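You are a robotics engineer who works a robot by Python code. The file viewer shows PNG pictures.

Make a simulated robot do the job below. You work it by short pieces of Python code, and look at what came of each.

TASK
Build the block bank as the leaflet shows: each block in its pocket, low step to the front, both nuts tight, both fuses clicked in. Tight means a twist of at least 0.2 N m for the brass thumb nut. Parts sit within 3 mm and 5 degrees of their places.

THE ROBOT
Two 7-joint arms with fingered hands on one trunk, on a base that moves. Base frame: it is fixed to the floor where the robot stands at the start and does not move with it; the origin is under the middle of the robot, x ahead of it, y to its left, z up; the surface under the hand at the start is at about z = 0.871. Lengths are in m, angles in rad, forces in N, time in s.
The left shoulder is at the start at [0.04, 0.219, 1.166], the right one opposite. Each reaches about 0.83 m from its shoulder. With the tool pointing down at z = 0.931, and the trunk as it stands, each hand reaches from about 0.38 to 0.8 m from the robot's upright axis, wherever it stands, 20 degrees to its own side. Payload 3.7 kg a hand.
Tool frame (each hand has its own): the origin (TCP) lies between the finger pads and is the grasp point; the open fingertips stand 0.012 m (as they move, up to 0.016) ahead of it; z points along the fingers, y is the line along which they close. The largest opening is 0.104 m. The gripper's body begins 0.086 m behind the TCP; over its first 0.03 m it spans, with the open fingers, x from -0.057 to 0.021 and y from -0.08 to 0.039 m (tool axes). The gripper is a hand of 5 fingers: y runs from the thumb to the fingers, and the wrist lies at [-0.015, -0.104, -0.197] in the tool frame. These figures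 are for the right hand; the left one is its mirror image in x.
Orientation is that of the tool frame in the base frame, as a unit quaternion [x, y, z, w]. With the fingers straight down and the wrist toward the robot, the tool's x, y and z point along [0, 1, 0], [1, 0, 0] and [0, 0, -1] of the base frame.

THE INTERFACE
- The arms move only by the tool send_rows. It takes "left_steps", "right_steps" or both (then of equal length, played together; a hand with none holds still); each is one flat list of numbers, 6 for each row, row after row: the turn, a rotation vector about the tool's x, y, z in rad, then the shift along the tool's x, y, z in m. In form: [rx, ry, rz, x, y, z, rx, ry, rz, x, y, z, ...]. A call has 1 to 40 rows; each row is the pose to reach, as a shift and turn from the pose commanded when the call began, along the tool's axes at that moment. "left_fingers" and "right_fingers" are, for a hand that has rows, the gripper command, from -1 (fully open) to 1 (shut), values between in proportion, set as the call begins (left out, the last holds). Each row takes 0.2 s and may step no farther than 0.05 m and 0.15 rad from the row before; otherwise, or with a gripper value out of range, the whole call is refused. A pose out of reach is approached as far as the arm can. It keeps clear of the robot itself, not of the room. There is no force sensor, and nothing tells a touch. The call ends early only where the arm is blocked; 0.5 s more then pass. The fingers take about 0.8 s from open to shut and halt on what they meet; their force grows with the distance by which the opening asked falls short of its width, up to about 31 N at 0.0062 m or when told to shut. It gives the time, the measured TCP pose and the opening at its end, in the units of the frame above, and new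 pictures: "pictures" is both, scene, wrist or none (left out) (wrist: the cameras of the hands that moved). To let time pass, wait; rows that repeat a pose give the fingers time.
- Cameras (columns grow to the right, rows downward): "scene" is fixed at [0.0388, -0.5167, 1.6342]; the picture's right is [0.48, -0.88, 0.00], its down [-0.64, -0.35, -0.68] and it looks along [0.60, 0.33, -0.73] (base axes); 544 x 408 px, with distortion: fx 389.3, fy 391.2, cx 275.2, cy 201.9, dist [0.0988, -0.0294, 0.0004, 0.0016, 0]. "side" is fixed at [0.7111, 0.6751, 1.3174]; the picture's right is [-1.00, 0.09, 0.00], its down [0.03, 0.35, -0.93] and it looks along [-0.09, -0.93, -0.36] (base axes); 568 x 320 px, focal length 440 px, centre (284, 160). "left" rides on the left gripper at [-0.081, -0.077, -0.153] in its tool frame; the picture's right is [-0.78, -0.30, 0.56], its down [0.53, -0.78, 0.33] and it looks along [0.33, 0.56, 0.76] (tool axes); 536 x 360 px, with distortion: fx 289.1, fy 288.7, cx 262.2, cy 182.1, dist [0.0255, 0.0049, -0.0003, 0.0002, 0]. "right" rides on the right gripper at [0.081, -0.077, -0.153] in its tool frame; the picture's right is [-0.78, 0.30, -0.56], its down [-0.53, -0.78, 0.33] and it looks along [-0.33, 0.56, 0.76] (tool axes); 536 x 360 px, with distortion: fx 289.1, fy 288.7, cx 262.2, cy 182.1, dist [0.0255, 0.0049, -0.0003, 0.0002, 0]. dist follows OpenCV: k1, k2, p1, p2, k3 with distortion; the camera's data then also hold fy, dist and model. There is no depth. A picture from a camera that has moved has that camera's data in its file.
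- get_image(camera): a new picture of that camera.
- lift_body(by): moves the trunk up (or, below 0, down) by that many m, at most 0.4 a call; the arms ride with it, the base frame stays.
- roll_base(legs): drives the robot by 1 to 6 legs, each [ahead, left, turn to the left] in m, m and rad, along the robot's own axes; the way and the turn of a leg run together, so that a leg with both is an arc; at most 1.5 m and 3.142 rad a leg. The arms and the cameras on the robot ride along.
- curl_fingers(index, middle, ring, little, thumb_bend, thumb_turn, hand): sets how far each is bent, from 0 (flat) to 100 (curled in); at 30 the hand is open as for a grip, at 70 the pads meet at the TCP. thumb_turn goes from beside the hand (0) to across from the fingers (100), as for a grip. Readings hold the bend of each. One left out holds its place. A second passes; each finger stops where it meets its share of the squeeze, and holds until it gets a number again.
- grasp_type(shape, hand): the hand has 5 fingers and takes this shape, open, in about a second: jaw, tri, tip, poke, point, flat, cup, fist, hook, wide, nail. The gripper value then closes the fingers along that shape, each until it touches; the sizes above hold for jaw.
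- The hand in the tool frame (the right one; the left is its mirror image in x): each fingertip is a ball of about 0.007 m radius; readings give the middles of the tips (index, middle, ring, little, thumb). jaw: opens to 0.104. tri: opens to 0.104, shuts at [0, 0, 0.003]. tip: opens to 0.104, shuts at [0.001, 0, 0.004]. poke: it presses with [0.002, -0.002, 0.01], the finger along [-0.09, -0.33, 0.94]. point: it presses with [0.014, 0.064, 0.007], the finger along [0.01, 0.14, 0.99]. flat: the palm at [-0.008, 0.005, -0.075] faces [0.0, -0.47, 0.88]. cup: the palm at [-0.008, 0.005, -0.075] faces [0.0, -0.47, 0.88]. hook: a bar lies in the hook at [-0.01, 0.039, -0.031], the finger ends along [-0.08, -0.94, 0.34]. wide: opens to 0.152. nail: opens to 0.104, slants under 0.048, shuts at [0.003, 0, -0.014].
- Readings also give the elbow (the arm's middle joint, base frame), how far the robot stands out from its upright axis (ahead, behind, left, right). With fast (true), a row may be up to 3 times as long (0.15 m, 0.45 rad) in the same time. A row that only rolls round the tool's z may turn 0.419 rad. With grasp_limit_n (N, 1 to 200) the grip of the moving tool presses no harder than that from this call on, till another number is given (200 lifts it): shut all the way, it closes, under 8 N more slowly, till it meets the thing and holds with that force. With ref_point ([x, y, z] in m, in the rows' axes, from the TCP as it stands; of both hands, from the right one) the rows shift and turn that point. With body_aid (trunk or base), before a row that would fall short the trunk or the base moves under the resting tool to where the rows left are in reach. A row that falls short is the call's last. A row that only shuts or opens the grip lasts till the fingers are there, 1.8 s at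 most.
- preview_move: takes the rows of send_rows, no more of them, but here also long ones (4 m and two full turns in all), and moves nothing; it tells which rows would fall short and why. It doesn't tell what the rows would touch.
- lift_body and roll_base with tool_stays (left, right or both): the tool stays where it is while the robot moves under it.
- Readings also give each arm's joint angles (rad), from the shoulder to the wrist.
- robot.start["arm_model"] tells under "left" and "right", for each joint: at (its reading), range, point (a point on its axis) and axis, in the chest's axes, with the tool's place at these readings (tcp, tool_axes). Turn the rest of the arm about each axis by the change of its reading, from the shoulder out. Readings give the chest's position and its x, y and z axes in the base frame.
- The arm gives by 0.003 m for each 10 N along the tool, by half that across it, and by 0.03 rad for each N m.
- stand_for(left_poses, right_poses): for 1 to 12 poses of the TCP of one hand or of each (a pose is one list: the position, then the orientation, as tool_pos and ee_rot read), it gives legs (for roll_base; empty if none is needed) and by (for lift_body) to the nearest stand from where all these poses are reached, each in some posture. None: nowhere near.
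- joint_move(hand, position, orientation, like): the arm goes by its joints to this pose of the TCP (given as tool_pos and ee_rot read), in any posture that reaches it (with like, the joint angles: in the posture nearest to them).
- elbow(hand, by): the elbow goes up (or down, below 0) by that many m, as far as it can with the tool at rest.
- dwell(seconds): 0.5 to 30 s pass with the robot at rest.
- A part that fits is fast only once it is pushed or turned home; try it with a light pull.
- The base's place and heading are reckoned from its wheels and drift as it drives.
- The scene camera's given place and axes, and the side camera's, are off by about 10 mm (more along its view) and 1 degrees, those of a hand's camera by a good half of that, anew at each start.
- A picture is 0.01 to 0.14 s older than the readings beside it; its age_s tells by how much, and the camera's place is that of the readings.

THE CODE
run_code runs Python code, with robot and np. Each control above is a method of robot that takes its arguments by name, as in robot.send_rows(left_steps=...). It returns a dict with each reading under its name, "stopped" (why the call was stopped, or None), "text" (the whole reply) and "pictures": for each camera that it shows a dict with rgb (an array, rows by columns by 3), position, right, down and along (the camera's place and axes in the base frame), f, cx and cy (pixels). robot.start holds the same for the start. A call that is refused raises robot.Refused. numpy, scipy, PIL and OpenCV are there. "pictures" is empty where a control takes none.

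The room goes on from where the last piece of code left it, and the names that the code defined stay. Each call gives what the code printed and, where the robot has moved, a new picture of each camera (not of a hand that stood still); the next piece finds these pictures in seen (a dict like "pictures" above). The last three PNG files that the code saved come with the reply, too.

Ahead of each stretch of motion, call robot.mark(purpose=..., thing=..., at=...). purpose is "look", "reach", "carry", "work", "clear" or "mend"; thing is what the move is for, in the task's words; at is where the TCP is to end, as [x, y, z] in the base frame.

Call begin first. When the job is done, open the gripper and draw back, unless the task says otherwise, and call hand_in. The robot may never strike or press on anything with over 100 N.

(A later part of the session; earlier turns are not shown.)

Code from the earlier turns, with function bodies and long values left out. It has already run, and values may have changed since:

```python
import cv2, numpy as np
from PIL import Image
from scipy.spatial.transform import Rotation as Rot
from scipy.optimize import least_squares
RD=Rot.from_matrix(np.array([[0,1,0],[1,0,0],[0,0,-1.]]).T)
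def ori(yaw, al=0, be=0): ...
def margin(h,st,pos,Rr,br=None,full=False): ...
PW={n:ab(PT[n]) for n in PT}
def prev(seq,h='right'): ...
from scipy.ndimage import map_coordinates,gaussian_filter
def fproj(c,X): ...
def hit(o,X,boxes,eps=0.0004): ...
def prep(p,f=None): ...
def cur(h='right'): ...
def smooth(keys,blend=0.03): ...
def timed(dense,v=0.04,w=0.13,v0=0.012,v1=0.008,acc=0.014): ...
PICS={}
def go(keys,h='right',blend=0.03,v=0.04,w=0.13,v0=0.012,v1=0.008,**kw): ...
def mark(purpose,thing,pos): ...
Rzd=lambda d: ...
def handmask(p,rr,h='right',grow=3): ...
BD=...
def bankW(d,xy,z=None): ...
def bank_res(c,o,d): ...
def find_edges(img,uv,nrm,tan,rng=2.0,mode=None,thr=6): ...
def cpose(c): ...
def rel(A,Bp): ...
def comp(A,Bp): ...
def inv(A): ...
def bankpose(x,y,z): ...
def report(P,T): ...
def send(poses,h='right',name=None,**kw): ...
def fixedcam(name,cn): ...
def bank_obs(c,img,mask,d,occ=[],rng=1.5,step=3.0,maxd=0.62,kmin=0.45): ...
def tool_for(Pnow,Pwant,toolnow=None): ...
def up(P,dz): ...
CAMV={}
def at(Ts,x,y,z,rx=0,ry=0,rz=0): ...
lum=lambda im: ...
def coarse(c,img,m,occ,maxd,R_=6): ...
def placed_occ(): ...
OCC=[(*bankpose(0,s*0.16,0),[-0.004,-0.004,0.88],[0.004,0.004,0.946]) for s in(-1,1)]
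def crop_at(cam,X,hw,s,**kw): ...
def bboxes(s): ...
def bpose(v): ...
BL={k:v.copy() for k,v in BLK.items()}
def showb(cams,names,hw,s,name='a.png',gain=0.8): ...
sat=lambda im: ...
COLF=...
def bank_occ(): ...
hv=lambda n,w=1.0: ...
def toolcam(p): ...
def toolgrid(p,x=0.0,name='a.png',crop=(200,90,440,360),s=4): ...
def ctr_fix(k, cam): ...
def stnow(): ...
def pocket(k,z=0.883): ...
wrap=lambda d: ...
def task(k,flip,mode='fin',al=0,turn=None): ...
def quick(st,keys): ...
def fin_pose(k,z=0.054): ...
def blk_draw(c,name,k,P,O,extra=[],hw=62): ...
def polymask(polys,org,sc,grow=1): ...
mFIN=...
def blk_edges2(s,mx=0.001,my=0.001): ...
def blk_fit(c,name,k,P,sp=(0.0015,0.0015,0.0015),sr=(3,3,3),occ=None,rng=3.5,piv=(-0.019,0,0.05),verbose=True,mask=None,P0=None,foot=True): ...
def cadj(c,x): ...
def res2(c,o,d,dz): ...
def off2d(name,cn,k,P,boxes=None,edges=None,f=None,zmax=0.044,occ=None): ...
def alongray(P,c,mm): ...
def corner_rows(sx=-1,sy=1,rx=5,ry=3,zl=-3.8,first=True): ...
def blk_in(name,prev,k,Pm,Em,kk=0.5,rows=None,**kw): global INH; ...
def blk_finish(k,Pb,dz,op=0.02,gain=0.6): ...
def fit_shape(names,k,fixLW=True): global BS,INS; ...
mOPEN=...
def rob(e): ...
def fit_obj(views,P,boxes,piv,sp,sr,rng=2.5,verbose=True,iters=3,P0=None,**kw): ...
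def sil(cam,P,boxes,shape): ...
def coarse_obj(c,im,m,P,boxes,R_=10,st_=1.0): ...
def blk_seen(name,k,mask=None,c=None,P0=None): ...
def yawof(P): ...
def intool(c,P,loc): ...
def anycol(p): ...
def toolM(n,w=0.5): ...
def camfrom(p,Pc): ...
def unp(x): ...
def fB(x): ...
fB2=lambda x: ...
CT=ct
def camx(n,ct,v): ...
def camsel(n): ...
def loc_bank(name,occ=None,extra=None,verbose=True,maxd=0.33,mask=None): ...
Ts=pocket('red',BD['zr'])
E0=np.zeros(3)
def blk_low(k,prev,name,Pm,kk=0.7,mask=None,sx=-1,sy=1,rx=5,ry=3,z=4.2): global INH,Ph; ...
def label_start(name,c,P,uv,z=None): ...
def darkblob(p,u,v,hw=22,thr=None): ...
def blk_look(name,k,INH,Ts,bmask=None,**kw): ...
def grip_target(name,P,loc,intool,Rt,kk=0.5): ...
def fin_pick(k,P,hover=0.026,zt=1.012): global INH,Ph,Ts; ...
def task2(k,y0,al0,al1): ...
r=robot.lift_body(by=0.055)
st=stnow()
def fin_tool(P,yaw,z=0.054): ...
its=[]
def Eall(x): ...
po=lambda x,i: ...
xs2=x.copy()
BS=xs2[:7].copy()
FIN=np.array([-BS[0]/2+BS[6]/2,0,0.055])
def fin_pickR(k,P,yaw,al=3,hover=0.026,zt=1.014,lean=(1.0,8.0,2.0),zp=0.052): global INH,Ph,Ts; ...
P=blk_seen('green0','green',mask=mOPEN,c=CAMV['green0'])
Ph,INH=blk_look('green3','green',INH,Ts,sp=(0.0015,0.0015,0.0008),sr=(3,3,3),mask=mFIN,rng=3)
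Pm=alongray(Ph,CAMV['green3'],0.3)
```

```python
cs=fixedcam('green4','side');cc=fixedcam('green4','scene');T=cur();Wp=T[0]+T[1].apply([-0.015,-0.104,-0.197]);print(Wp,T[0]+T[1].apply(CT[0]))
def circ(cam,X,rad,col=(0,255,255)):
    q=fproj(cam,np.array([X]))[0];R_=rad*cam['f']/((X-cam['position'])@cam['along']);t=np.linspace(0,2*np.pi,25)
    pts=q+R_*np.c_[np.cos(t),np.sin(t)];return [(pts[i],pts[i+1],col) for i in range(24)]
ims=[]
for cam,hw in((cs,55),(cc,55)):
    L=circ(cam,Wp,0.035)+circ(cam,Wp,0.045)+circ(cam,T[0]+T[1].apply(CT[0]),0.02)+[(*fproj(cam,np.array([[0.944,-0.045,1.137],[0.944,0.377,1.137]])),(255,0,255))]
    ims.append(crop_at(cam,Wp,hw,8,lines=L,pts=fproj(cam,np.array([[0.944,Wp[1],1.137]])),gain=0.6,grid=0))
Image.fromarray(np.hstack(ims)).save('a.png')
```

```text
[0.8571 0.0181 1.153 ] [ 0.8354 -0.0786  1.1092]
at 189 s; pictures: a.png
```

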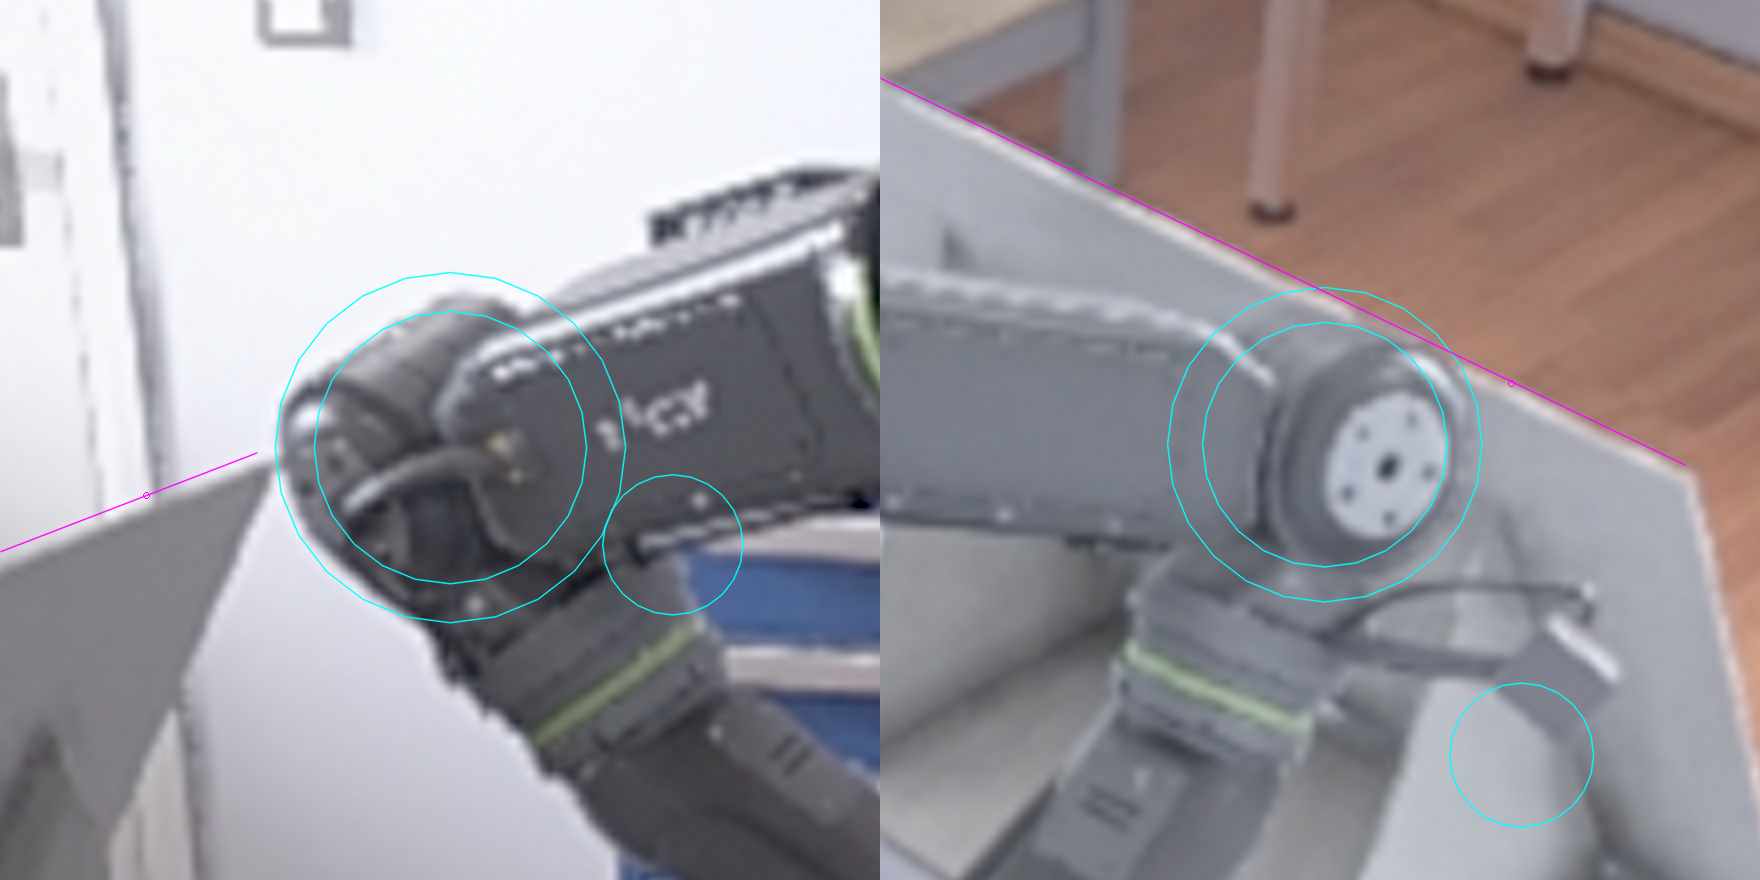

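```python
Pb,I2=blk_in('green5','green4','green',Ph,E0,rows=corner_rows(rx=4,ry=3),mask=mFIN)
```

```text
t 190.6 rows 6 W [ 0.765  -0.012   0.9459] err mm [1.2 0.3 0.4] deg [-0.21 -0.01 -0.04] gap 0.004 q [1.602, 1.026, 2.091, 0.569, 0.852, 1.902, -0.38] chest 1.2195
bank fit 128 mad 0.09 corr mm/mrad [ 0.66  1.27 -0.63  0.58 -0.09  0.23] sd [0.12 0.13 0.32]
obj fit [197, 126] mad [0.19, 0.13] d mm [ 0.27 -0.06  0.11] deg [-1.91  0.45  0.96] sd [0.11 0.11 0.27] [0.24 0.22 0.2 ]
offset from target mm [ 0.33  0.29 -4.28] deg [-2.25  0.1   0.98]
arm err [ 1.28  1.39 -0.45] [[0.0077, 0.0063, 0.0037], [-0.008, 0.0067, 0.004]] [0.0004, -0.0117, 0.0027]
at 191 s; pictures: scene, right, side, a.png
```

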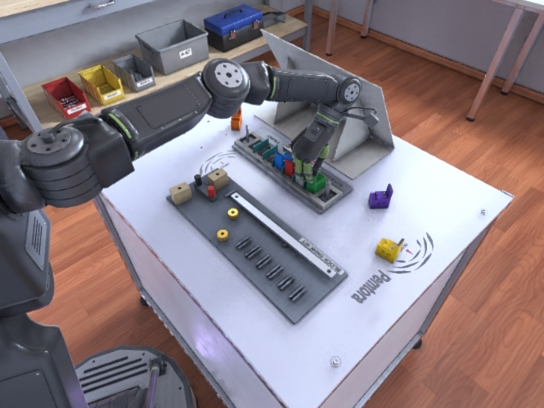

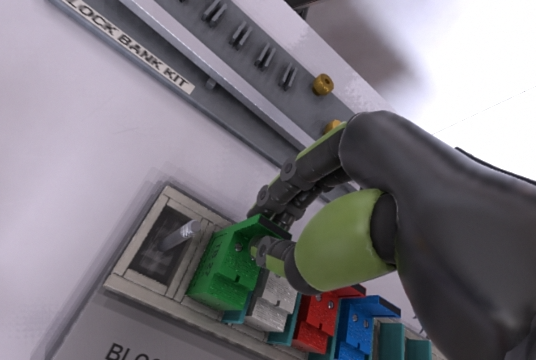

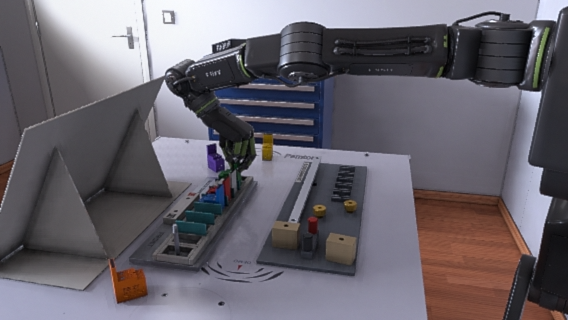

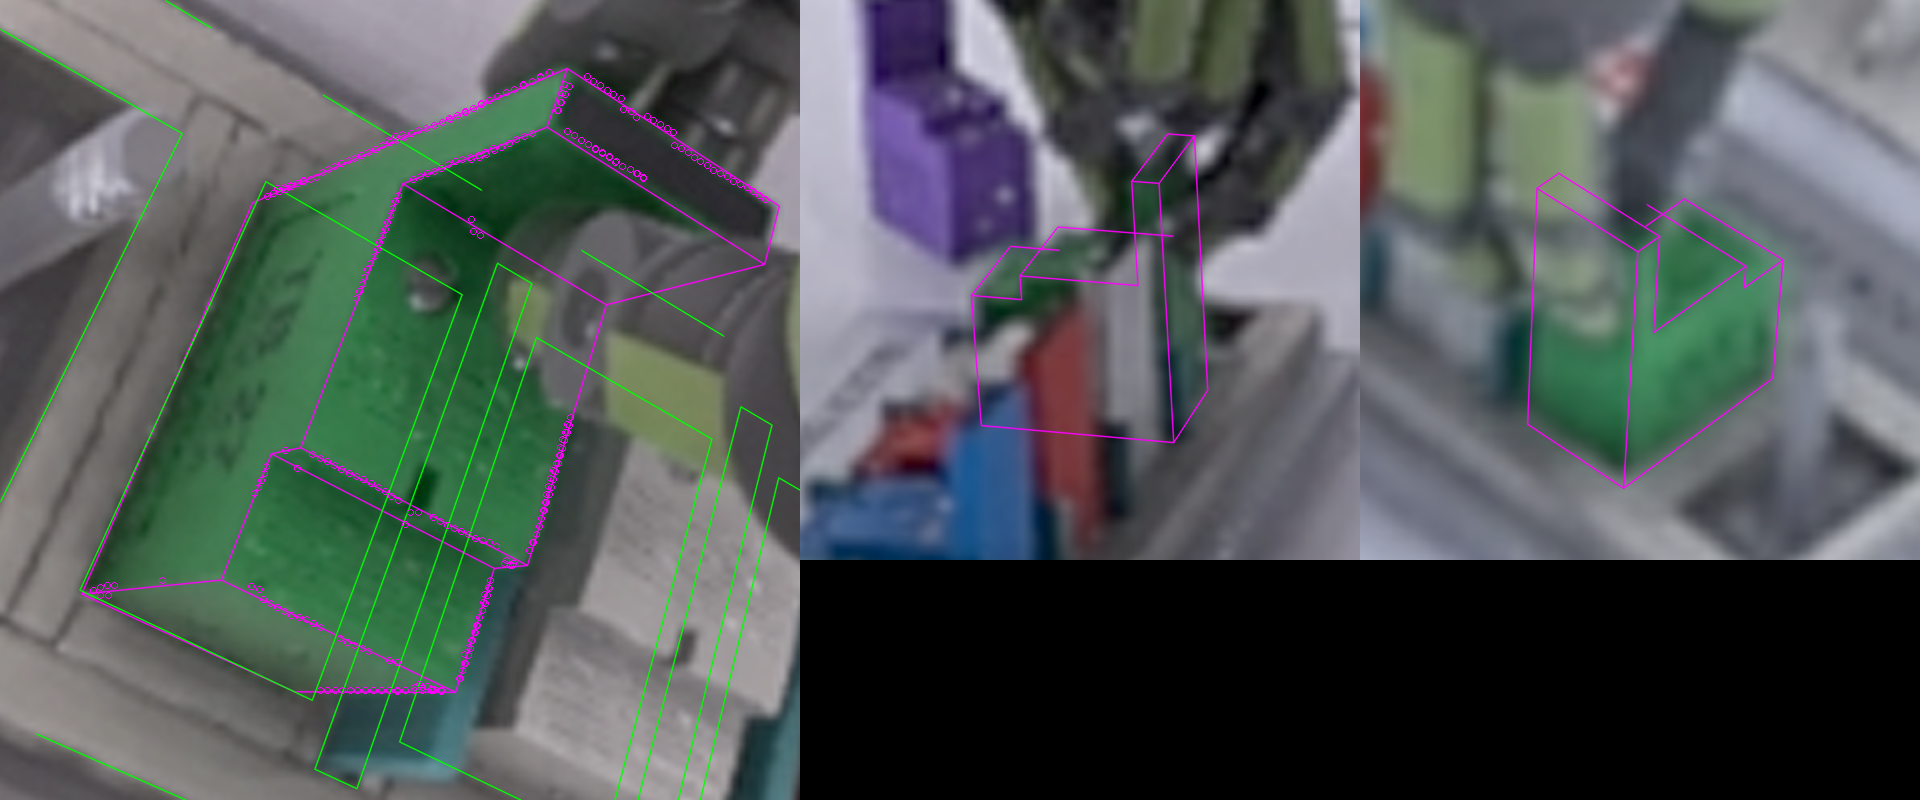

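```python
blk_finish('green',Pb,0.0066)
def segd(p,a,b):
    a,b=np.array(a),np.array(b);t=np.clip((p-a)@(b-a)/((b-a)@(b-a)),0,1);return np.linalg.norm(p-a-t*(b-a))
LEAF=[([0.941,-0.048,1.137],[0.941,0.38,1.137]),([0.941,-0.048,1.137],[1.05,-0.048,0.871]),([0.941,0.38,1.137],[1.05,0.38,0.871])]+[([0.92,b_,0.875],[0.975,b_,1.08]) for b_ in(0.04,0.295)]
CAMB=CT[0]-0.022*CT[1].apply([0,0,1])
SPH=[(np.array([-0.015,-0.104,-0.197]),0.048),(CAMB,0.028),(CAMB-0.03*CT[1].apply([0,0,1]),0.015),(np.array([-0.015,-0.06,-0.13]),0.045),(np.array([-0.015,0.0,-0.09]),0.045)]
def leafgap(seq): return round(min(segd(T[0]+T[1].apply(p_),*s_)-r_ for T in seq for p_,r_ in SPH for s_ in LEAF),3)
def route(keys,blend=0.025,**kw):
    seq=timed(smooth([cur()]+list(keys),blend),**kw);print('rows',len(seq),'leaflet gap',leafgap(seq),prev(seq).split('\n')[0][:200]);return seq
G=fin_tool(bpose(BL['yellow']),277.8);G=(G[0],ori(277.8,6));p0,R0_=cur()
keys=[((p0[0],p0[1],0.98),ori(180,3)),(np.r_[G[0][:2],0.98],G[1]),up(G,0.028)]
seq=route(keys)
```

```text
t 191.5 rows 2 W [ 0.7631 -0.011   0.9406] err mm [-0.4  1.4  1.7] deg [-0.12 -0.08 -0.04] gap 0.0039 q [1.585, 1.025, 2.105, 0.579, 0.857, 1.888, -0.386] chest 1.2195
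t 192.8 rows 1 W [ 0.7632 -0.011   0.9409] err mm [-0.3  1.5  2. ] deg [-0.12 -0.08 -0.04] gap 0.0205 q [1.585, 1.025, 2.105, 0.579, 0.857, 1.888, -0.386] chest 1.2195
rows 17 leaflet gap 0.03 every row is in reach
at 193 s; pictures: scene, right, side
```

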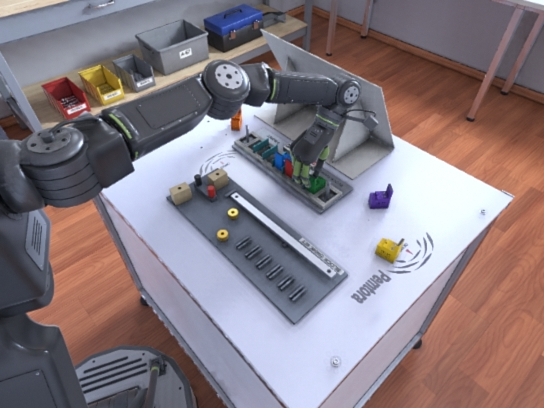

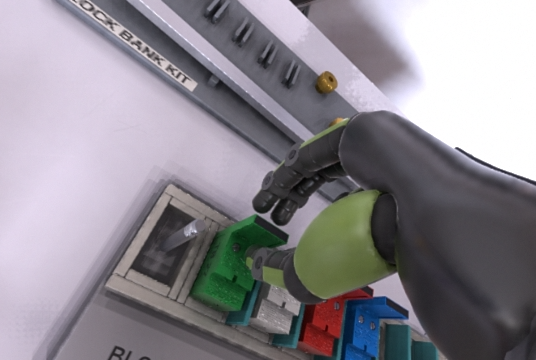

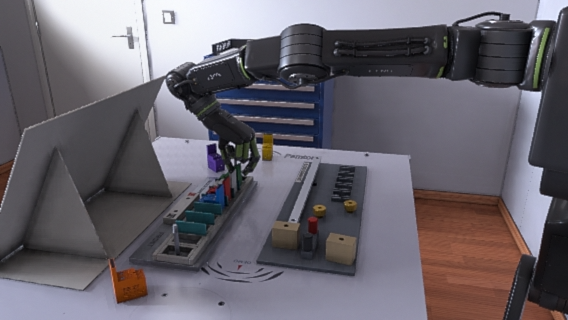

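```python
for i,(n,k,Q,sg) in enumerate(its):
    if n=='white0' and k in('purple','yellow'):
        Q=comp(Q,(xs2[9+6*i:12+6*i],Rot.from_rotvec(xs2[12+6*i:15+6*i])));print(k,Q[0],yawof(Q),BL[k]);BL[k]=np.r_[Q[0][:2],np.radians(yawof(Q))]
def fin_goal(k,yaw,al,zp=0.052):
    P=bpose(BL[k]);Rt=ori(yaw+wrap(yawof(P)+180-yaw),al);return (P[0]+P[1].apply([FIN[0],0,zp])-Rt.apply([0.001,-0.001,0.004]),Rt)
def fin_check(k,zp=0.052):
    P=bpose(BL[k]);c=camsel(k+'1');CAMV[k+'1']=c;P0=coarse_obj(c,COLF[k](c['rgb'].astype(float)),mOPEN,P,bboxes(BS),5)
    P1,O=blk_fit(c,k+'1',k,P,sp=(0.003,0.003,0.001),sr=(0.3,0.3,1.5),piv=(0,0,0),mask=mOPEN,occ=[],rng=2.5,P0=P0);it=intool(c,P1,[FIN[0],0,zp]);print('fin in tool',it);blk_draw(c,k+'1',k,P1,O)
    return P1
G=fin_goal('yellow',277.8,6)
keys=[((p0[0],p0[1],0.98),ori(180,3)),(np.r_[G[0][:2],0.978],G[1]),G]
seq=route(keys,v0=0.012,v1=0.007);mark('reach','yellow block',G[0])
send(seq,name='yellow1');P1=fin_check('yellow')
```

```text
purple [ 0.8738 -0.1545  0.8706] 138.77450998953688 [ 0.8725 -0.1545  2.4322]
yellow [ 0.7597 -0.2626  0.8709] 98.18092196442325 [ 0.7592 -0.261   1.7076]
rows 18 leaflet gap 0.03 every row is in reach
t 197.1 rows 18 W [ 0.7615 -0.283   0.9278] err mm [-0.2  0.7  0.9] deg [-0.38  0.02 -0.04] gap 0.0205 q [2.225, 1.218, 1.67, 1.134, 0.634, 0.569, -2.489] chest 1.2201
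obj fit [348, 356] mad [0.19, 0.25] d mm [ 0.23 -1.57 -0.28] deg [-0.23  0.3   0.38] sd [0.05 0.08 0.23] [0.08 0.1  0.11]
fin in tool [ 2.54 -1.08  4.64]
at 197 s; pictures: scene, right, side, a.png
```

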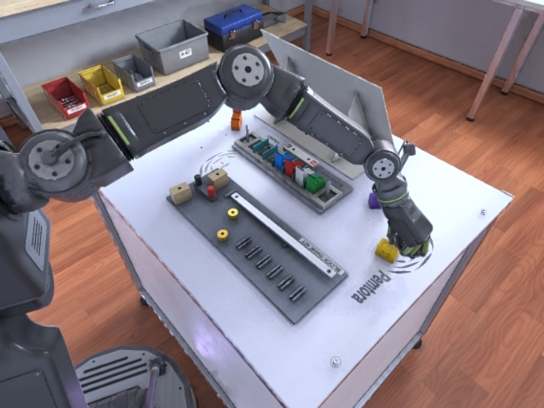

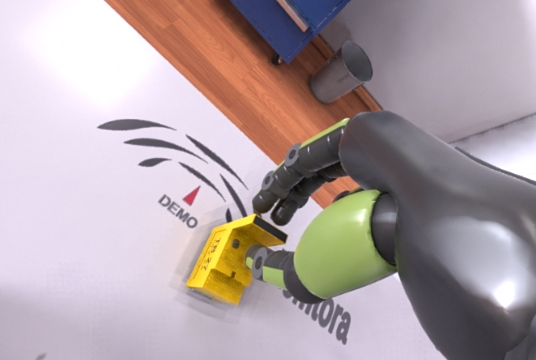

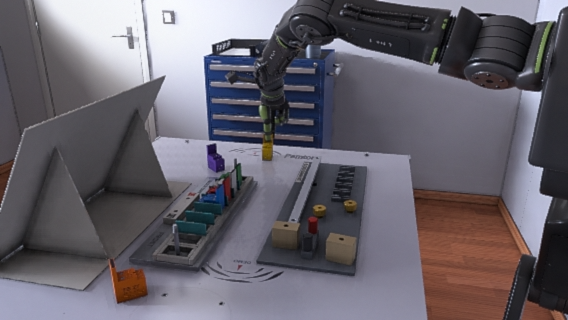

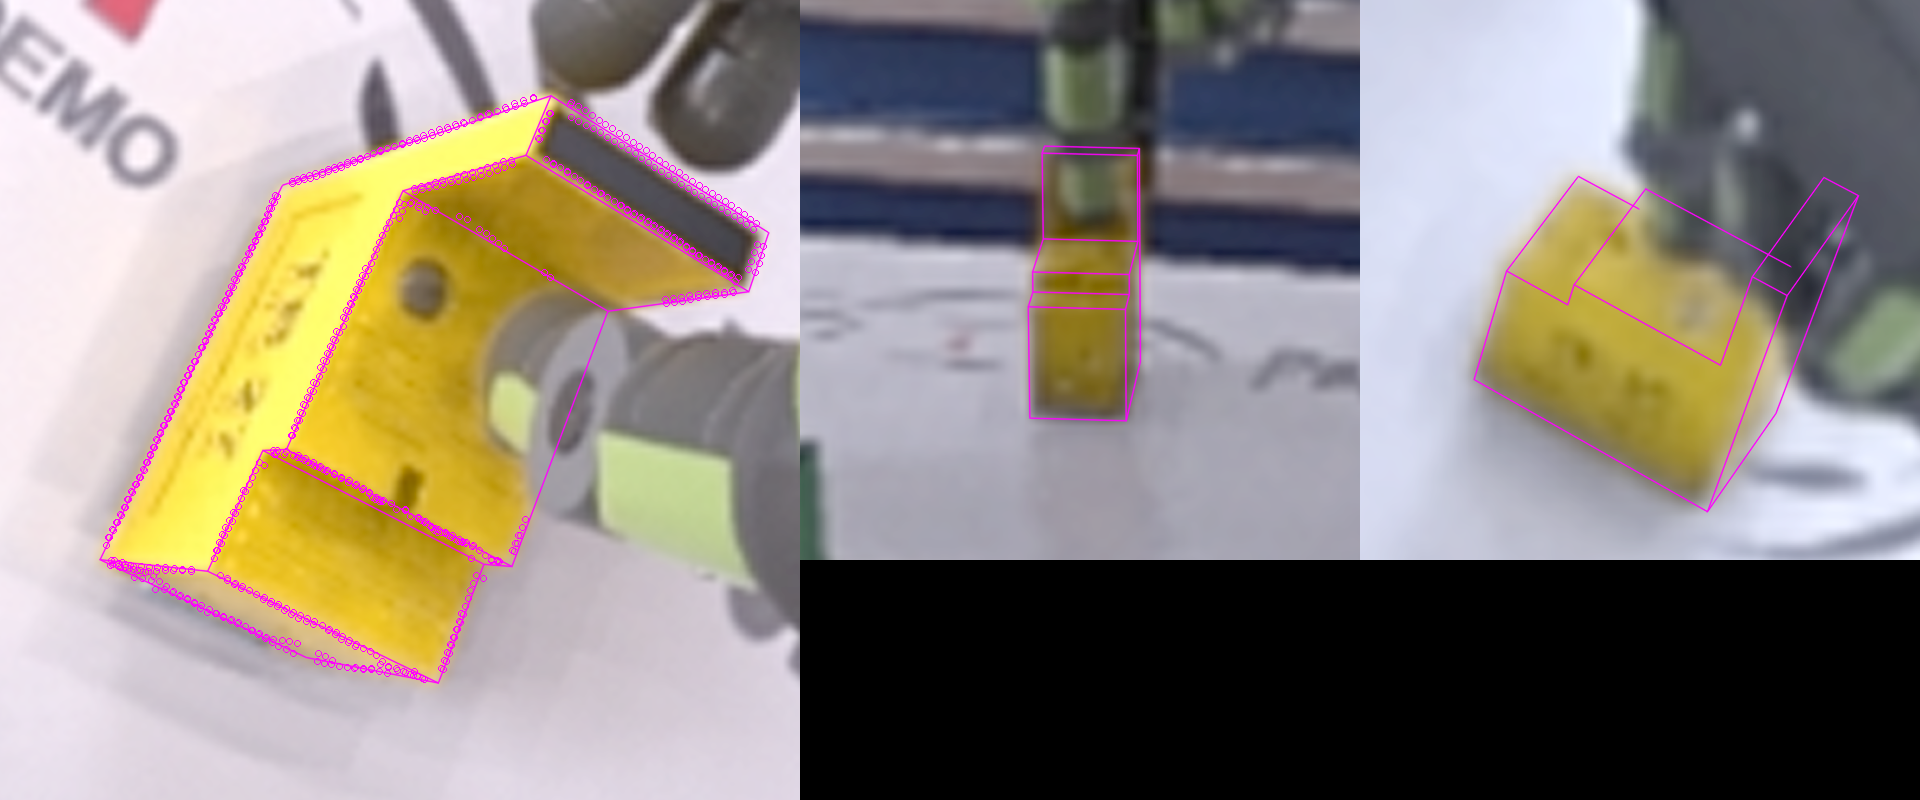

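```python
def fin_carry(k,P1,via=None,lean=(0,-3.2,0.3),zt=1.014,hover=0.026,zp=0.052,tilt=(2,-2.5),z1=None):
    global INH,Ts,Ph
    c=CAMV[k+'1'];it=intool(c,P1,[FIN[0],0,zp])
    I_=comp(CT,rel(cpose(c),P1));I_=(I_[0]+[0,-0.0013-it[1]/1000,-0.0006],I_[1])
    pv=np.array([FIN[0],0,zp]);I_=comp(comp(comp(I_,(pv,Rot.identity())),(np.zeros(3),Rot.from_rotvec(np.radians(lean)))),(-pv,Rot.identity()))
    INH=comp(inv(CT),I_);Ts=pocket(k,BD['zr'])
    T=comp(at(Ts,0,0,hover*1000+1,*tilt),inv(I_));p0,R0_=cur();print('tool at place',np.round((RD.inv()*Rzd(-180)*T[1]).as_euler('XYZ',degrees=True),1))
    seq=route([(np.r_[p0[:2],z1 or zt-0.01],R0_)]+(via or [])+[(np.r_[T[0][:2],zt],T[1]),T],v0=0.008,v1=0.007)
    if leafgap(seq)<0.02 or 'every row' not in prev(seq):raise RuntimeError('route')
    send([cur()],fing=1,limit=10,name=k+'2');print(r['right_fingertips'])
    mark('carry',k+' block',T[0]-[0,0,hover+0.011]);send(seq,name=k+'3')
    Ph,INH=blk_look(k+'3',k,INH,Ts,sp=(0.0015,0.0015,0.0008),sr=(3,3,3),mask=mFIN,rng=4.5)
    Ph,INH=blk_look(k+'3',k,INH,Ts,sp=(0.0015,0.0015,0.0008),sr=(3,3,3),mask=mFIN,rng=2.5);print('fin in tool',intool(CAMV[k+'3'],Ph,[FIN[0],0,zp]))
fin_carry('yellow',P1,via=[(np.array([0.74,-0.06,1.014]),ori(215,8))])
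```

```text
tool at place [ 5.4 -2.2  1.3]
rows 19 leaflet gap 0.055 every row is in reach
t 198.6 rows 1 W [ 0.7614 -0.2831  0.9273] err mm [-0.3  0.7  0.4] deg [-0.27  0.04 -0.04] gap 0.003 q [2.225, 1.218, 1.672, 1.134, 0.634, 0.567, -2.489] chest 1.2201
[[0.0091, 0.0068, 0.0038], [-0.0078, 0.0063, 0.0043], [-0.0255, -0.0071, -0.0601], [-0.0365, -0.0073, -0.0665], [0.0001, -0.0105, 0.0019]]
t 202.7 rows 19 W [0.764 0.145 0.977] err mm [ 0.2 -1.3  0.2] deg [0.05 0.01 0.01] gap 0.0029 q [1.738, 0.648, 1.953, 0.843, 1.045, 1.855, -0.255] chest 1.2191
bank fit 165 mad 0.21 corr mm/mrad [ 0.08  0.81  0.14  1.48 -0.16 -1.48] sd [0.17 0.59 0.64]
obj fit [295, 299] mad [0.19, 0.19] d mm [ 0.81 -0.28  0.78] deg [-0.34 -1.15 -1.16] sd [0.08 0.1  0.24] [0.09 0.12 0.11]
offset from target mm [ 1.93 -0.8  28.44] deg [ 1.8  -3.63 -1.27]
arm err [0.18 0.15 0.22] [[0.0091, 0.0068, 0.0038], [-0.0078, 0.0063, 0.0043]] [0.0001, -0.0105, 0.0019]
bank fit 165 mad 0.20 corr mm/mrad [ 0.06  0.74  0.24  1.41 -0.17 -1.5 ] sd [0.17 0.59 0.65]
obj fit [296, 303] mad [0.2, 0.18] d mm [ 0.04 -0.05  0.14] deg [ 0.01  0.02 -0.02] sd [0.09 0.1  0.24] [0.09 0.12 0.11]
offset from target mm [ 1.94 -0.91 28.67] deg [ 1.81 -3.62 -1.29]
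arm err [0.16 0.08 0.31] [[0.0091, 0.0068, 0.0038], [-0.0078, 0.0063, 0.0043]] [0.0001, -0.0105, 0.0019]
fin in tool [ 2.83 -2.16  3.18]
at 203 s; pictures: scene, right, side, a.png
```

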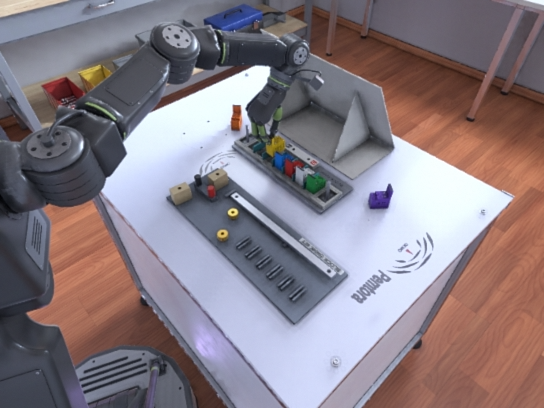

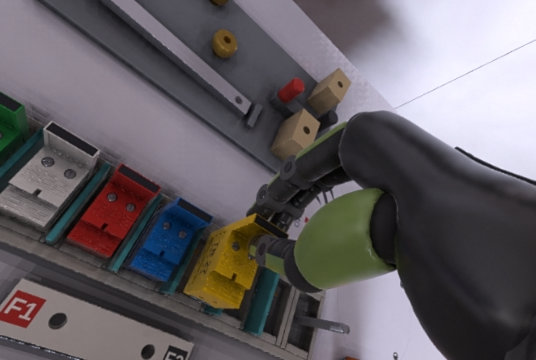

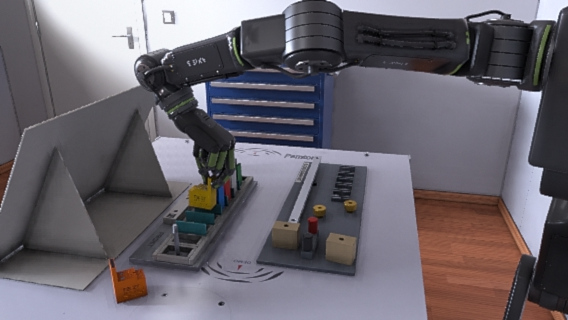

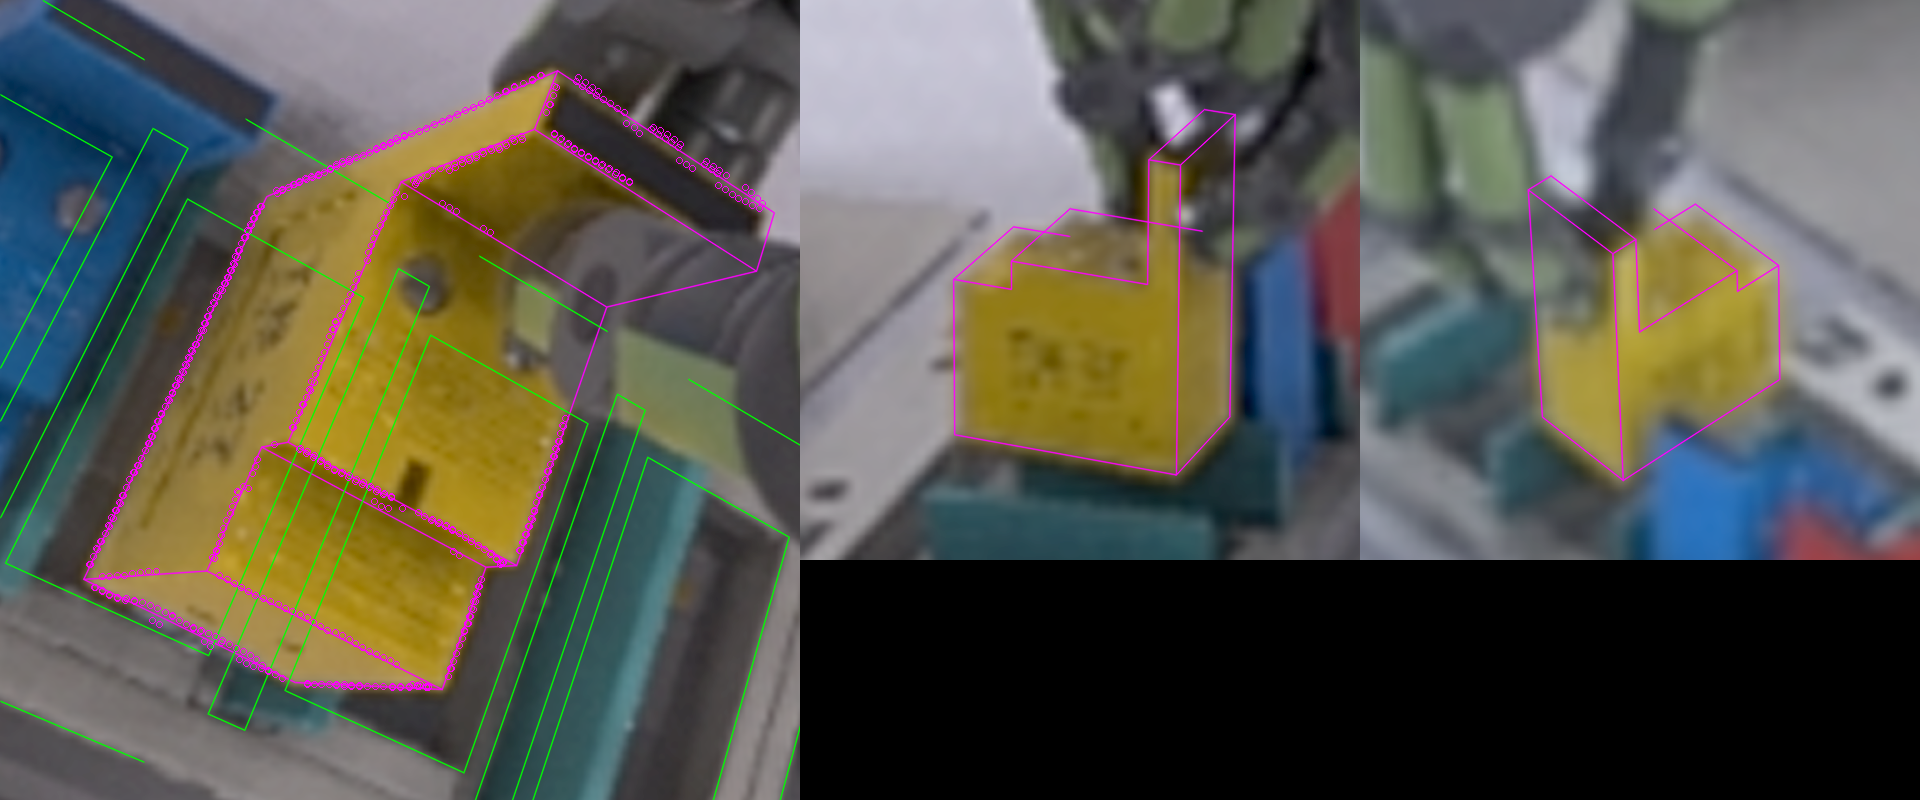

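```python
def hole_uv(c,X,rad=0.0027,rng=4):
    """centre of a dark round hole at X (horizontal), by its rim"""
    p=c;img=prep(p,lum);t=np.linspace(0,2*np.pi,24,endpoint=False);ring=np.c_[np.cos(t),np.sin(t),0*t]
    q0=fproj(c,np.array([X]))[0]
    if not(12<q0[0]<524 and 12<q0[1]<352) or mFIN[int(q0[1]),int(q0[0])]:return None
    g=gaussian_filter(lum(p['rgb'].astype(float)),1.5);u,v=np.round(q0).astype(int);w=g[v-rng:v+rng+1,u-rng:u+rng+1];j=np.unravel_index(w.argmin(),w.shape);d=np.array([u-rng+j[1],v-rng+j[0]])-q0;rr=rad
    for it in range(3):
        uv=fproj(c,X+ring*rr)+d;tan=fproj(c,X+np.c_[np.cos(t+0.01),np.sin(t+0.01),0*t]*rr)+d-uv;tan/=np.linalg.norm(tan,axis=1)[:,None];nrm=np.c_[-tan[:,1],tan[:,0]];nrm*=np.sign(((uv-q0-d)*nrm).sum(1))[:,None]
        off,gg,ok=find_edges(img,uv,nrm,tan,1.8,mode=np.ones(len(uv)),thr=12)
        if ok.sum()<16:return None
        k=((fproj(c,X+ring*(rr+0.001))+d-uv)*nrm).sum(1);A=np.c_[nrm,k][ok];s=np.linalg.lstsq(A,off[ok],rcond=None)[0];d=d+s[:2];rr+=s[2]*0.001;e=off[ok]-A@s
    if e.std()>0.3 or not 0.7*rad<rr<1.3*rad:return None
    return q0+d,rr
good=[n for n in ['d1s','d2s','d3s','d4s','d4a','d5s','blue2','blue3','blue5','blue6','bluer','red3','red4','red5','white3','white4','white5','green0'] if n in PICS]
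for n in good:
    if n[0]=='d':CAMV[n]=loc_bank(n,occ=OCC[:2],verbose=False)
HOLE={}
for h_ in('F1','F2'):
    ob=[(n,hole_uv(CAMV[n],PW[h_])) for n in good];ob=[(n,o) for n,o in ob if o is not None]
    s=least_squares(lambda X:np.concatenate([fproj(CAMV[n],np.array([X]))[0]-o[0] for n,o in ob]),PW[h_],x_scale=0.001,loss='soft_l1',f_scale=0.2);HOLE[h_]=s.x
    print(h_,PW[h_],s.x,rel(bankpose(0,0,BD['zr']),(s.x,Rot.identity()))[0]*1000,'r',np.mean([o[1] for n,o in ob]),[(n,np.round(e,2).tolist()) for (n,o),e in zip(ob,s.fun.reshape(-1,2))])
```

```text
Traceback (most recent call last):
  File "code143", line 21, in <module>
    s=least_squares(lambda X:np.concatenate([fproj(CAMV[n],np.array([X]))[0]-o[0] for n,o in ob]),PW[h_],x_scale=0.001,loss='soft_l1',f_scale=0.2);HOLE[h_]=s.x
  File "code143", line 21, in <lambda>
    s=least_squares(lambda X:np.concatenate([fproj(CAMV[n],np.array([X]))[0]-o[0] for n,o in ob]),PW[h_],x_scale=0.001,loss='soft_l1',f_scale=0.2);HOLE[h_]=s.x
                             ~~~~~~~~~~~~~~^^^^^^^^^^^^^^^^^^^^^^^^^^^^^^^^^^^^^^^^^^^^^^^^^^^^^^
ValueError: need at least one array to concatenate
at 203 s; pictures: none, as the robot has not moved
```

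```python
ims=[]
for n in['red3','white4','yellow3']:
    c=CAMV[n]
    for h_ in('F1','F2'):
        t=np.linspace(0,2*np.pi,12,endpoint=False)
        ims.append(crop_at(c,PW[h_],16,10,pts=fproj(c,PW[h_]+np.c_[np.cos(t),np.sin(t),0*t]*0.0027),grid=0))
Image.fromarray(np.hstack(ims)).save('a.png');print(PW['F1'],PW['F2'])
```

```text
[0.8521 0.0752 0.897 ] [0.8525 0.135  0.897 ]
at 203 s; pictures: a.png
```

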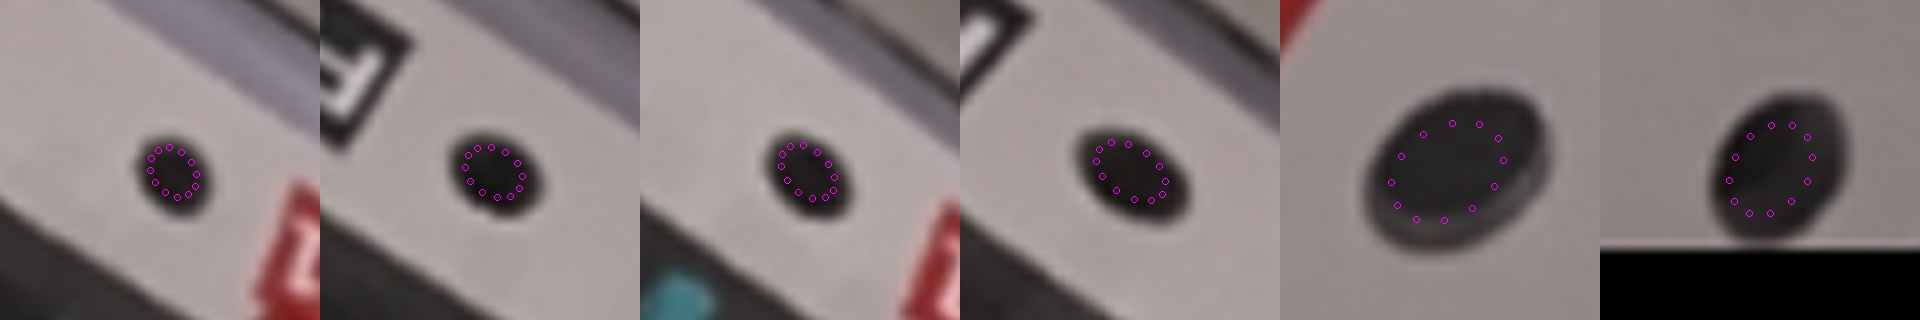

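```python
def hole_uv(c,X,rad=0.0043,img=None,sign=1,minok=16):
    img=prep(c,lum) if img is None else img;t=np.linspace(0,2*np.pi,28,endpoint=False);ring=np.c_[np.cos(t),np.sin(t),0*t]
    q0=fproj(c,np.array([X]))[0]
    if not(8<q0[0]<528 and 8<q0[1]<354) or (X-c['position'])@c['along']<0.03:return None
    d=np.zeros(2);rr=rad
    for it in range(4):
        uv=fproj(c,X+ring*rr)+d;tan=fproj(c,X+np.c_[np.cos(t+0.01),np.sin(t+0.01),0*t]*rr)+d-uv;tan/=np.linalg.norm(tan,axis=1)[:,None];nrm=np.c_[-tan[:,1],tan[:,0]];nrm*=np.sign(((uv-q0-d)*nrm).sum(1))[:,None]
        off,gg,ok=find_edges(img,uv,nrm,tan,3 if it==0 else 1.5,mode=np.ones(len(uv))*sign,thr=10);ok&=(uv[:,1]<357)&(uv[:,1]>2)&(uv[:,0]>2)
        if ok.sum()<minok:return None
        k=((fproj(c,X+ring*(rr+0.001))+d-uv)*nrm).sum(1);A=np.c_[nrm,k][ok];s=least_squares(lambda s:A@s-off[ok],np.zeros(3),loss='soft_l1',f_scale=0.2).x;d=d+s[:2];rr+=s[2]*0.001;e=off[ok]-A@s
    if np.median(np.abs(e))>0.25 or not 0.8*rad<rr<1.2*rad:return None
    return q0+d,rr
for h_ in('F1','F2'):
    ob=[(n,hole_uv(CAMV[n],PW[h_])) for n in good];ob=[(n,o) for n,o in ob if o is not None]
    s=least_squares(lambda X:np.concatenate([fproj(CAMV[n],np.array([X]))[0]-o[0] for n,o in ob]),PW[h_],x_scale=0.001,loss='soft_l1',f_scale=0.2);HOLE[h_]=s.x
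    print(h_,PW[h_],s.x,rel(bankpose(0,0,BD['zr']),(s.x,Rot.identity()))[0]*1000,'r',np.mean([o[1] for n,o in ob]),[(n,np.round(e,2).tolist()) for (n,o),e in zip(ob,s.fun.reshape(-1,2))])
    o=hole_uv(CAMV['yellow3'],s.x);print(o,fproj(CAMV['yellow3'],np.array([s.x])))
```

```text
F1 [0.8521 0.0752 0.897 ] [0.8518 0.075  0.8972] [ 64.8504 -30.0217   2.3988] r 0.004226667270959375 [('d3s', [-0.26, -0.3]), ('d4s', [-0.09, -0.08]), ('d4a', [-0.22, 0.08]), ('red3', [0.02, -0.19]), ('red4', [0.26, -0.01]), ('red5', [0.47, 0.19]), ('white3', [-0.07, -0.18]), ('white4', [0.05, -0.25]), ('white5', [0.04, -0.17]), ('green0', [0.02, 0.22])]
(array([ 57.433 , 320.5824]), np.float64(0.004460105763777676)) [[ 56.5288 320.0657]]
F2 [0.8525 0.135  0.897 ] [0.8522 0.1349 0.8971] [64.8382 29.8211  2.317 ] r 0.00424796990425781 [('d2s', [0.01, 0.14]), ('blue2', [-0.01, -0.01]), ('blue3', [-0.06, -0.08]), ('blue5', [-0.12, -0.17]), ('blue6', [1.4, 0.04]), ('bluer', [-0.1, -0.0]), ('red3', [-0.12, -0.03]), ('red4', [0.18, 0.13]), ('red5', [0.6, 0.48]), ('white3', [-0.25, -0.16]), ('white4', [-0.15, -0.16]), ('white5', [-0.01, 0.11])]
(array([147.5687, 351.2881]), np.float64(0.004405619865915969)) [[146.7932 350.9757]]
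at 203 s; pictures: none, as the robot has not moved
```

```python
HOLE={'F1':bankW(BD,[0.06485,-0.02995],BD['zr']+0.00235)[0],'F2':bankW(BD,[0.06485,0.0299],BD['zr']+0.00235)[0]};HOFF=set()
def loc_bank(name,occ=None,extra=None,verbose=True,maxd=0.33,mask=None):
    p=PICS[name]['right'];hm=(handmask(p,PICS[name]['r']) if mask is None else mask);m=hm|anycol(p);occ=placed_occ() if occ is None else occ
    if extra is not None:m=m|extra;hm=hm|extra
    img=prep(p,lum);T0=toolM(name);cx_=lambda v:camfrom(p,comp((T0[0]+v[:3],Rot.from_rotvec(v[3:])*T0[1]),CT))
    x=np.zeros(6);x[:3]=coarse(cx_(x),lum(p['rgb'])[...,None],m,occ,maxd)
    H=[]
    for h_,X in HOLE.items():
        o=hole_uv(cx_(x),X,img=img) if h_ not in HOFF else None
        if o is not None and not hm[min(int(o[0][1]),359),int(o[0][0])] and not hit(cx_(x)['position'],X[None],occ)[0]:H.append((X,o[0]))
    for it in range(4):
        o=bank_obs(cx_(x),img,m,BD,occ,rng=2.0 if it==0 else 1.3,maxd=maxd,step=2.5)
        s=least_squares(lambda x:np.concatenate([rob(bank_res(cx_(x),o,BD)/0.25)*0.35,x[:3]/0.0012,x[3:]/0.002]+[(fproj(cx_(x),X[None])[0]-q)/0.15 for X,q in H]),x,x_scale=0.001);x=s.x
    c=cx_(x)
    if verbose:print('bank fit',len(o['ids']),'holes',[np.round(fproj(c,X[None])[0]-q,2).tolist() for X,q in H],'mad %.2f'%np.median(np.abs(bank_res(c,o,BD))),'corr mm/mrad',np.round(x*1000,2),'sd',np.round(np.sqrt(np.diag(np.linalg.inv(s.jac.T@s.jac)))[:3]*1000,2))
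    return c
Ph,INH=blk_look('yellow3','yellow',INH,Ts,sp=(0.0015,0.0015,0.0008),sr=(3,3,3),mask=mFIN,rng=1.5)
Pm=alongray(Ph,CAMV['yellow3'],0.4);report(Pm,Ts)
blk_low('yellow','yellow3','yellow4',Pm,sy=-1,rx=4,ry=3);print(intool(CAMV['yellow4'],Ph,[FIN[0],0,0.052]))
```

```text
bank fit 169 holes [[0.05, -0.08], [-0.09, -0.03]] mad 0.18 corr mm/mrad [ 0.07  0.17  0.61  2.74  0.33 -2.33] sd [0.16 0.15 0.24]
obj fit [296, 304] mad [0.2, 0.19] d mm [ 0.01 -0.01  0.03] deg [0.   0.01 0.  ] sd [0.09 0.1  0.24] [0.09 0.12 0.11]
offset from target mm [ 1.92 -1.45 29.05] deg [ 1.89 -3.59 -1.34]
arm err [ 0.17 -0.49  0.68] [[0.0091, 0.0068, 0.0038], [-0.0078, 0.0063, 0.0043]] [0.0001, -0.0105, 0.0019]
offset from target mm [ 1.83 -1.25 28.65] deg [ 1.89 -3.59 -1.34]
t 203.8 rows 3 W [0.7624 0.1458 0.9523] err mm [-1.   0.3 -0.8] deg [ 0.07  0.41 -0.13] gap 0.0029 q [1.682, 0.677, 2.007, 0.815, 1.066, 1.838, -0.286] chest 1.2191
bank fit 186 holes [[0.04, -0.0]] mad 0.26 corr mm/mrad [-0.3   0.69 -0.38 -1.16  0.09 -2.52] sd [0.12 0.13 0.23]
obj fit [284, 262] mad [0.23, 0.25] d mm [ 0.02 -0.13  0.16] deg [0.25 0.04 0.06] sd [0.06 0.07 0.15] [0.17 0.1  0.13]
offset from target mm [-0.25  1.67  3.28] deg [ 4.03 -2.79 -0.01]
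arm err [-0.79  0.86 -0.79] [[0.0091, 0.0068, 0.0038], [-0.0078, 0.0063, 0.0043]] [0.0001, -0.0105, 0.0019]
[ 2.81 -2.06  3.39]
at 204 s; pictures: scene, right, side, a.png
```

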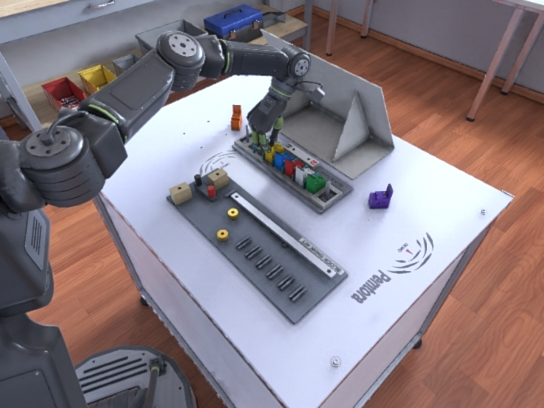

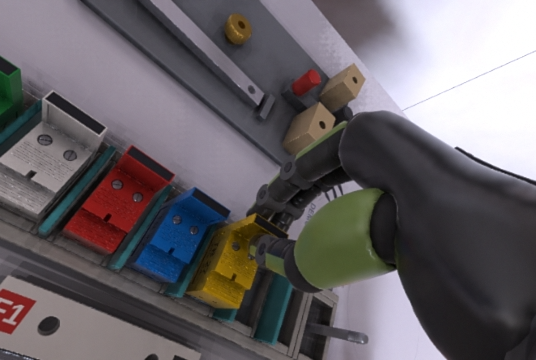

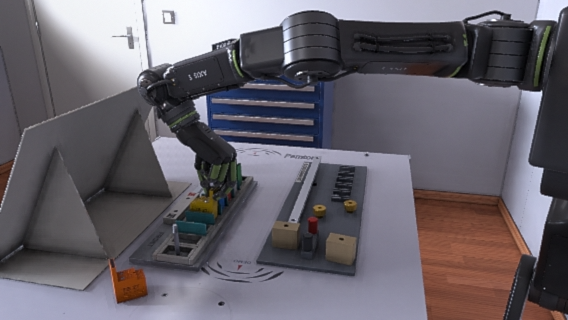

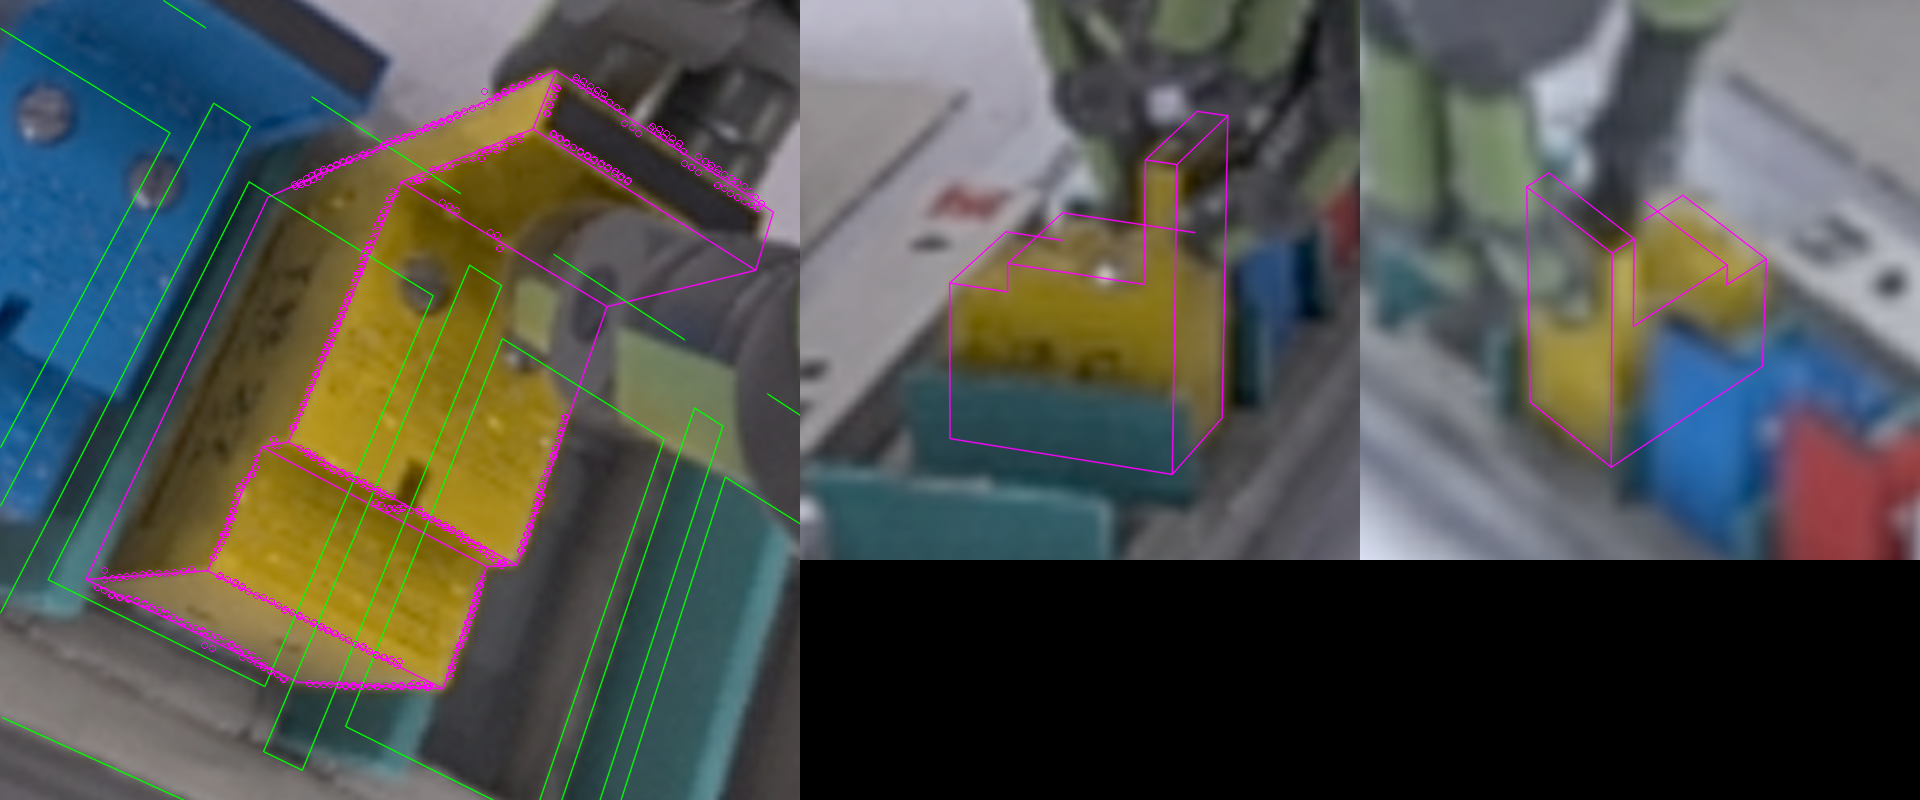

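```python
Pb,I2=blk_in('yellow5','yellow4','yellow',Ph,E0,rows=corner_rows(sy=-1,rx=4,ry=3),mask=mFIN)
```

```text
t 205.2 rows 6 W [0.7652 0.1466 0.9473] err mm [-0.1 -0.7  0.7] deg [ 0.07  0.14 -0.19] gap 0.0027 q [1.614, 0.717, 2.033, 0.661, 1.063, 1.902, -0.178] chest 1.2191
bank fit 201 holes [[0.08, -0.03]] mad 0.44 corr mm/mrad [-0.23  0.46  0.51 -0.68  0.26 -1.19] sd [0.11 0.12 0.22]
obj fit [258, 222] mad [0.19, 0.2] d mm [-0.22  0.16 -0.13] deg [ 0.94 -0.9  -0.97] sd [0.09 0.1  0.25] [0.22 0.19 0.13]
offset from target mm [ 0.43  0.02 -2.32] deg [ 1.38 -1.31 -0.91]
arm err [-0.26  0.12  0.85] [[0.0076, 0.0063, 0.0037], [-0.0078, 0.0063, 0.0043]] [0.0003, -0.0097, 0.0021]
at 205 s; pictures: scene, right, side, a.png
```

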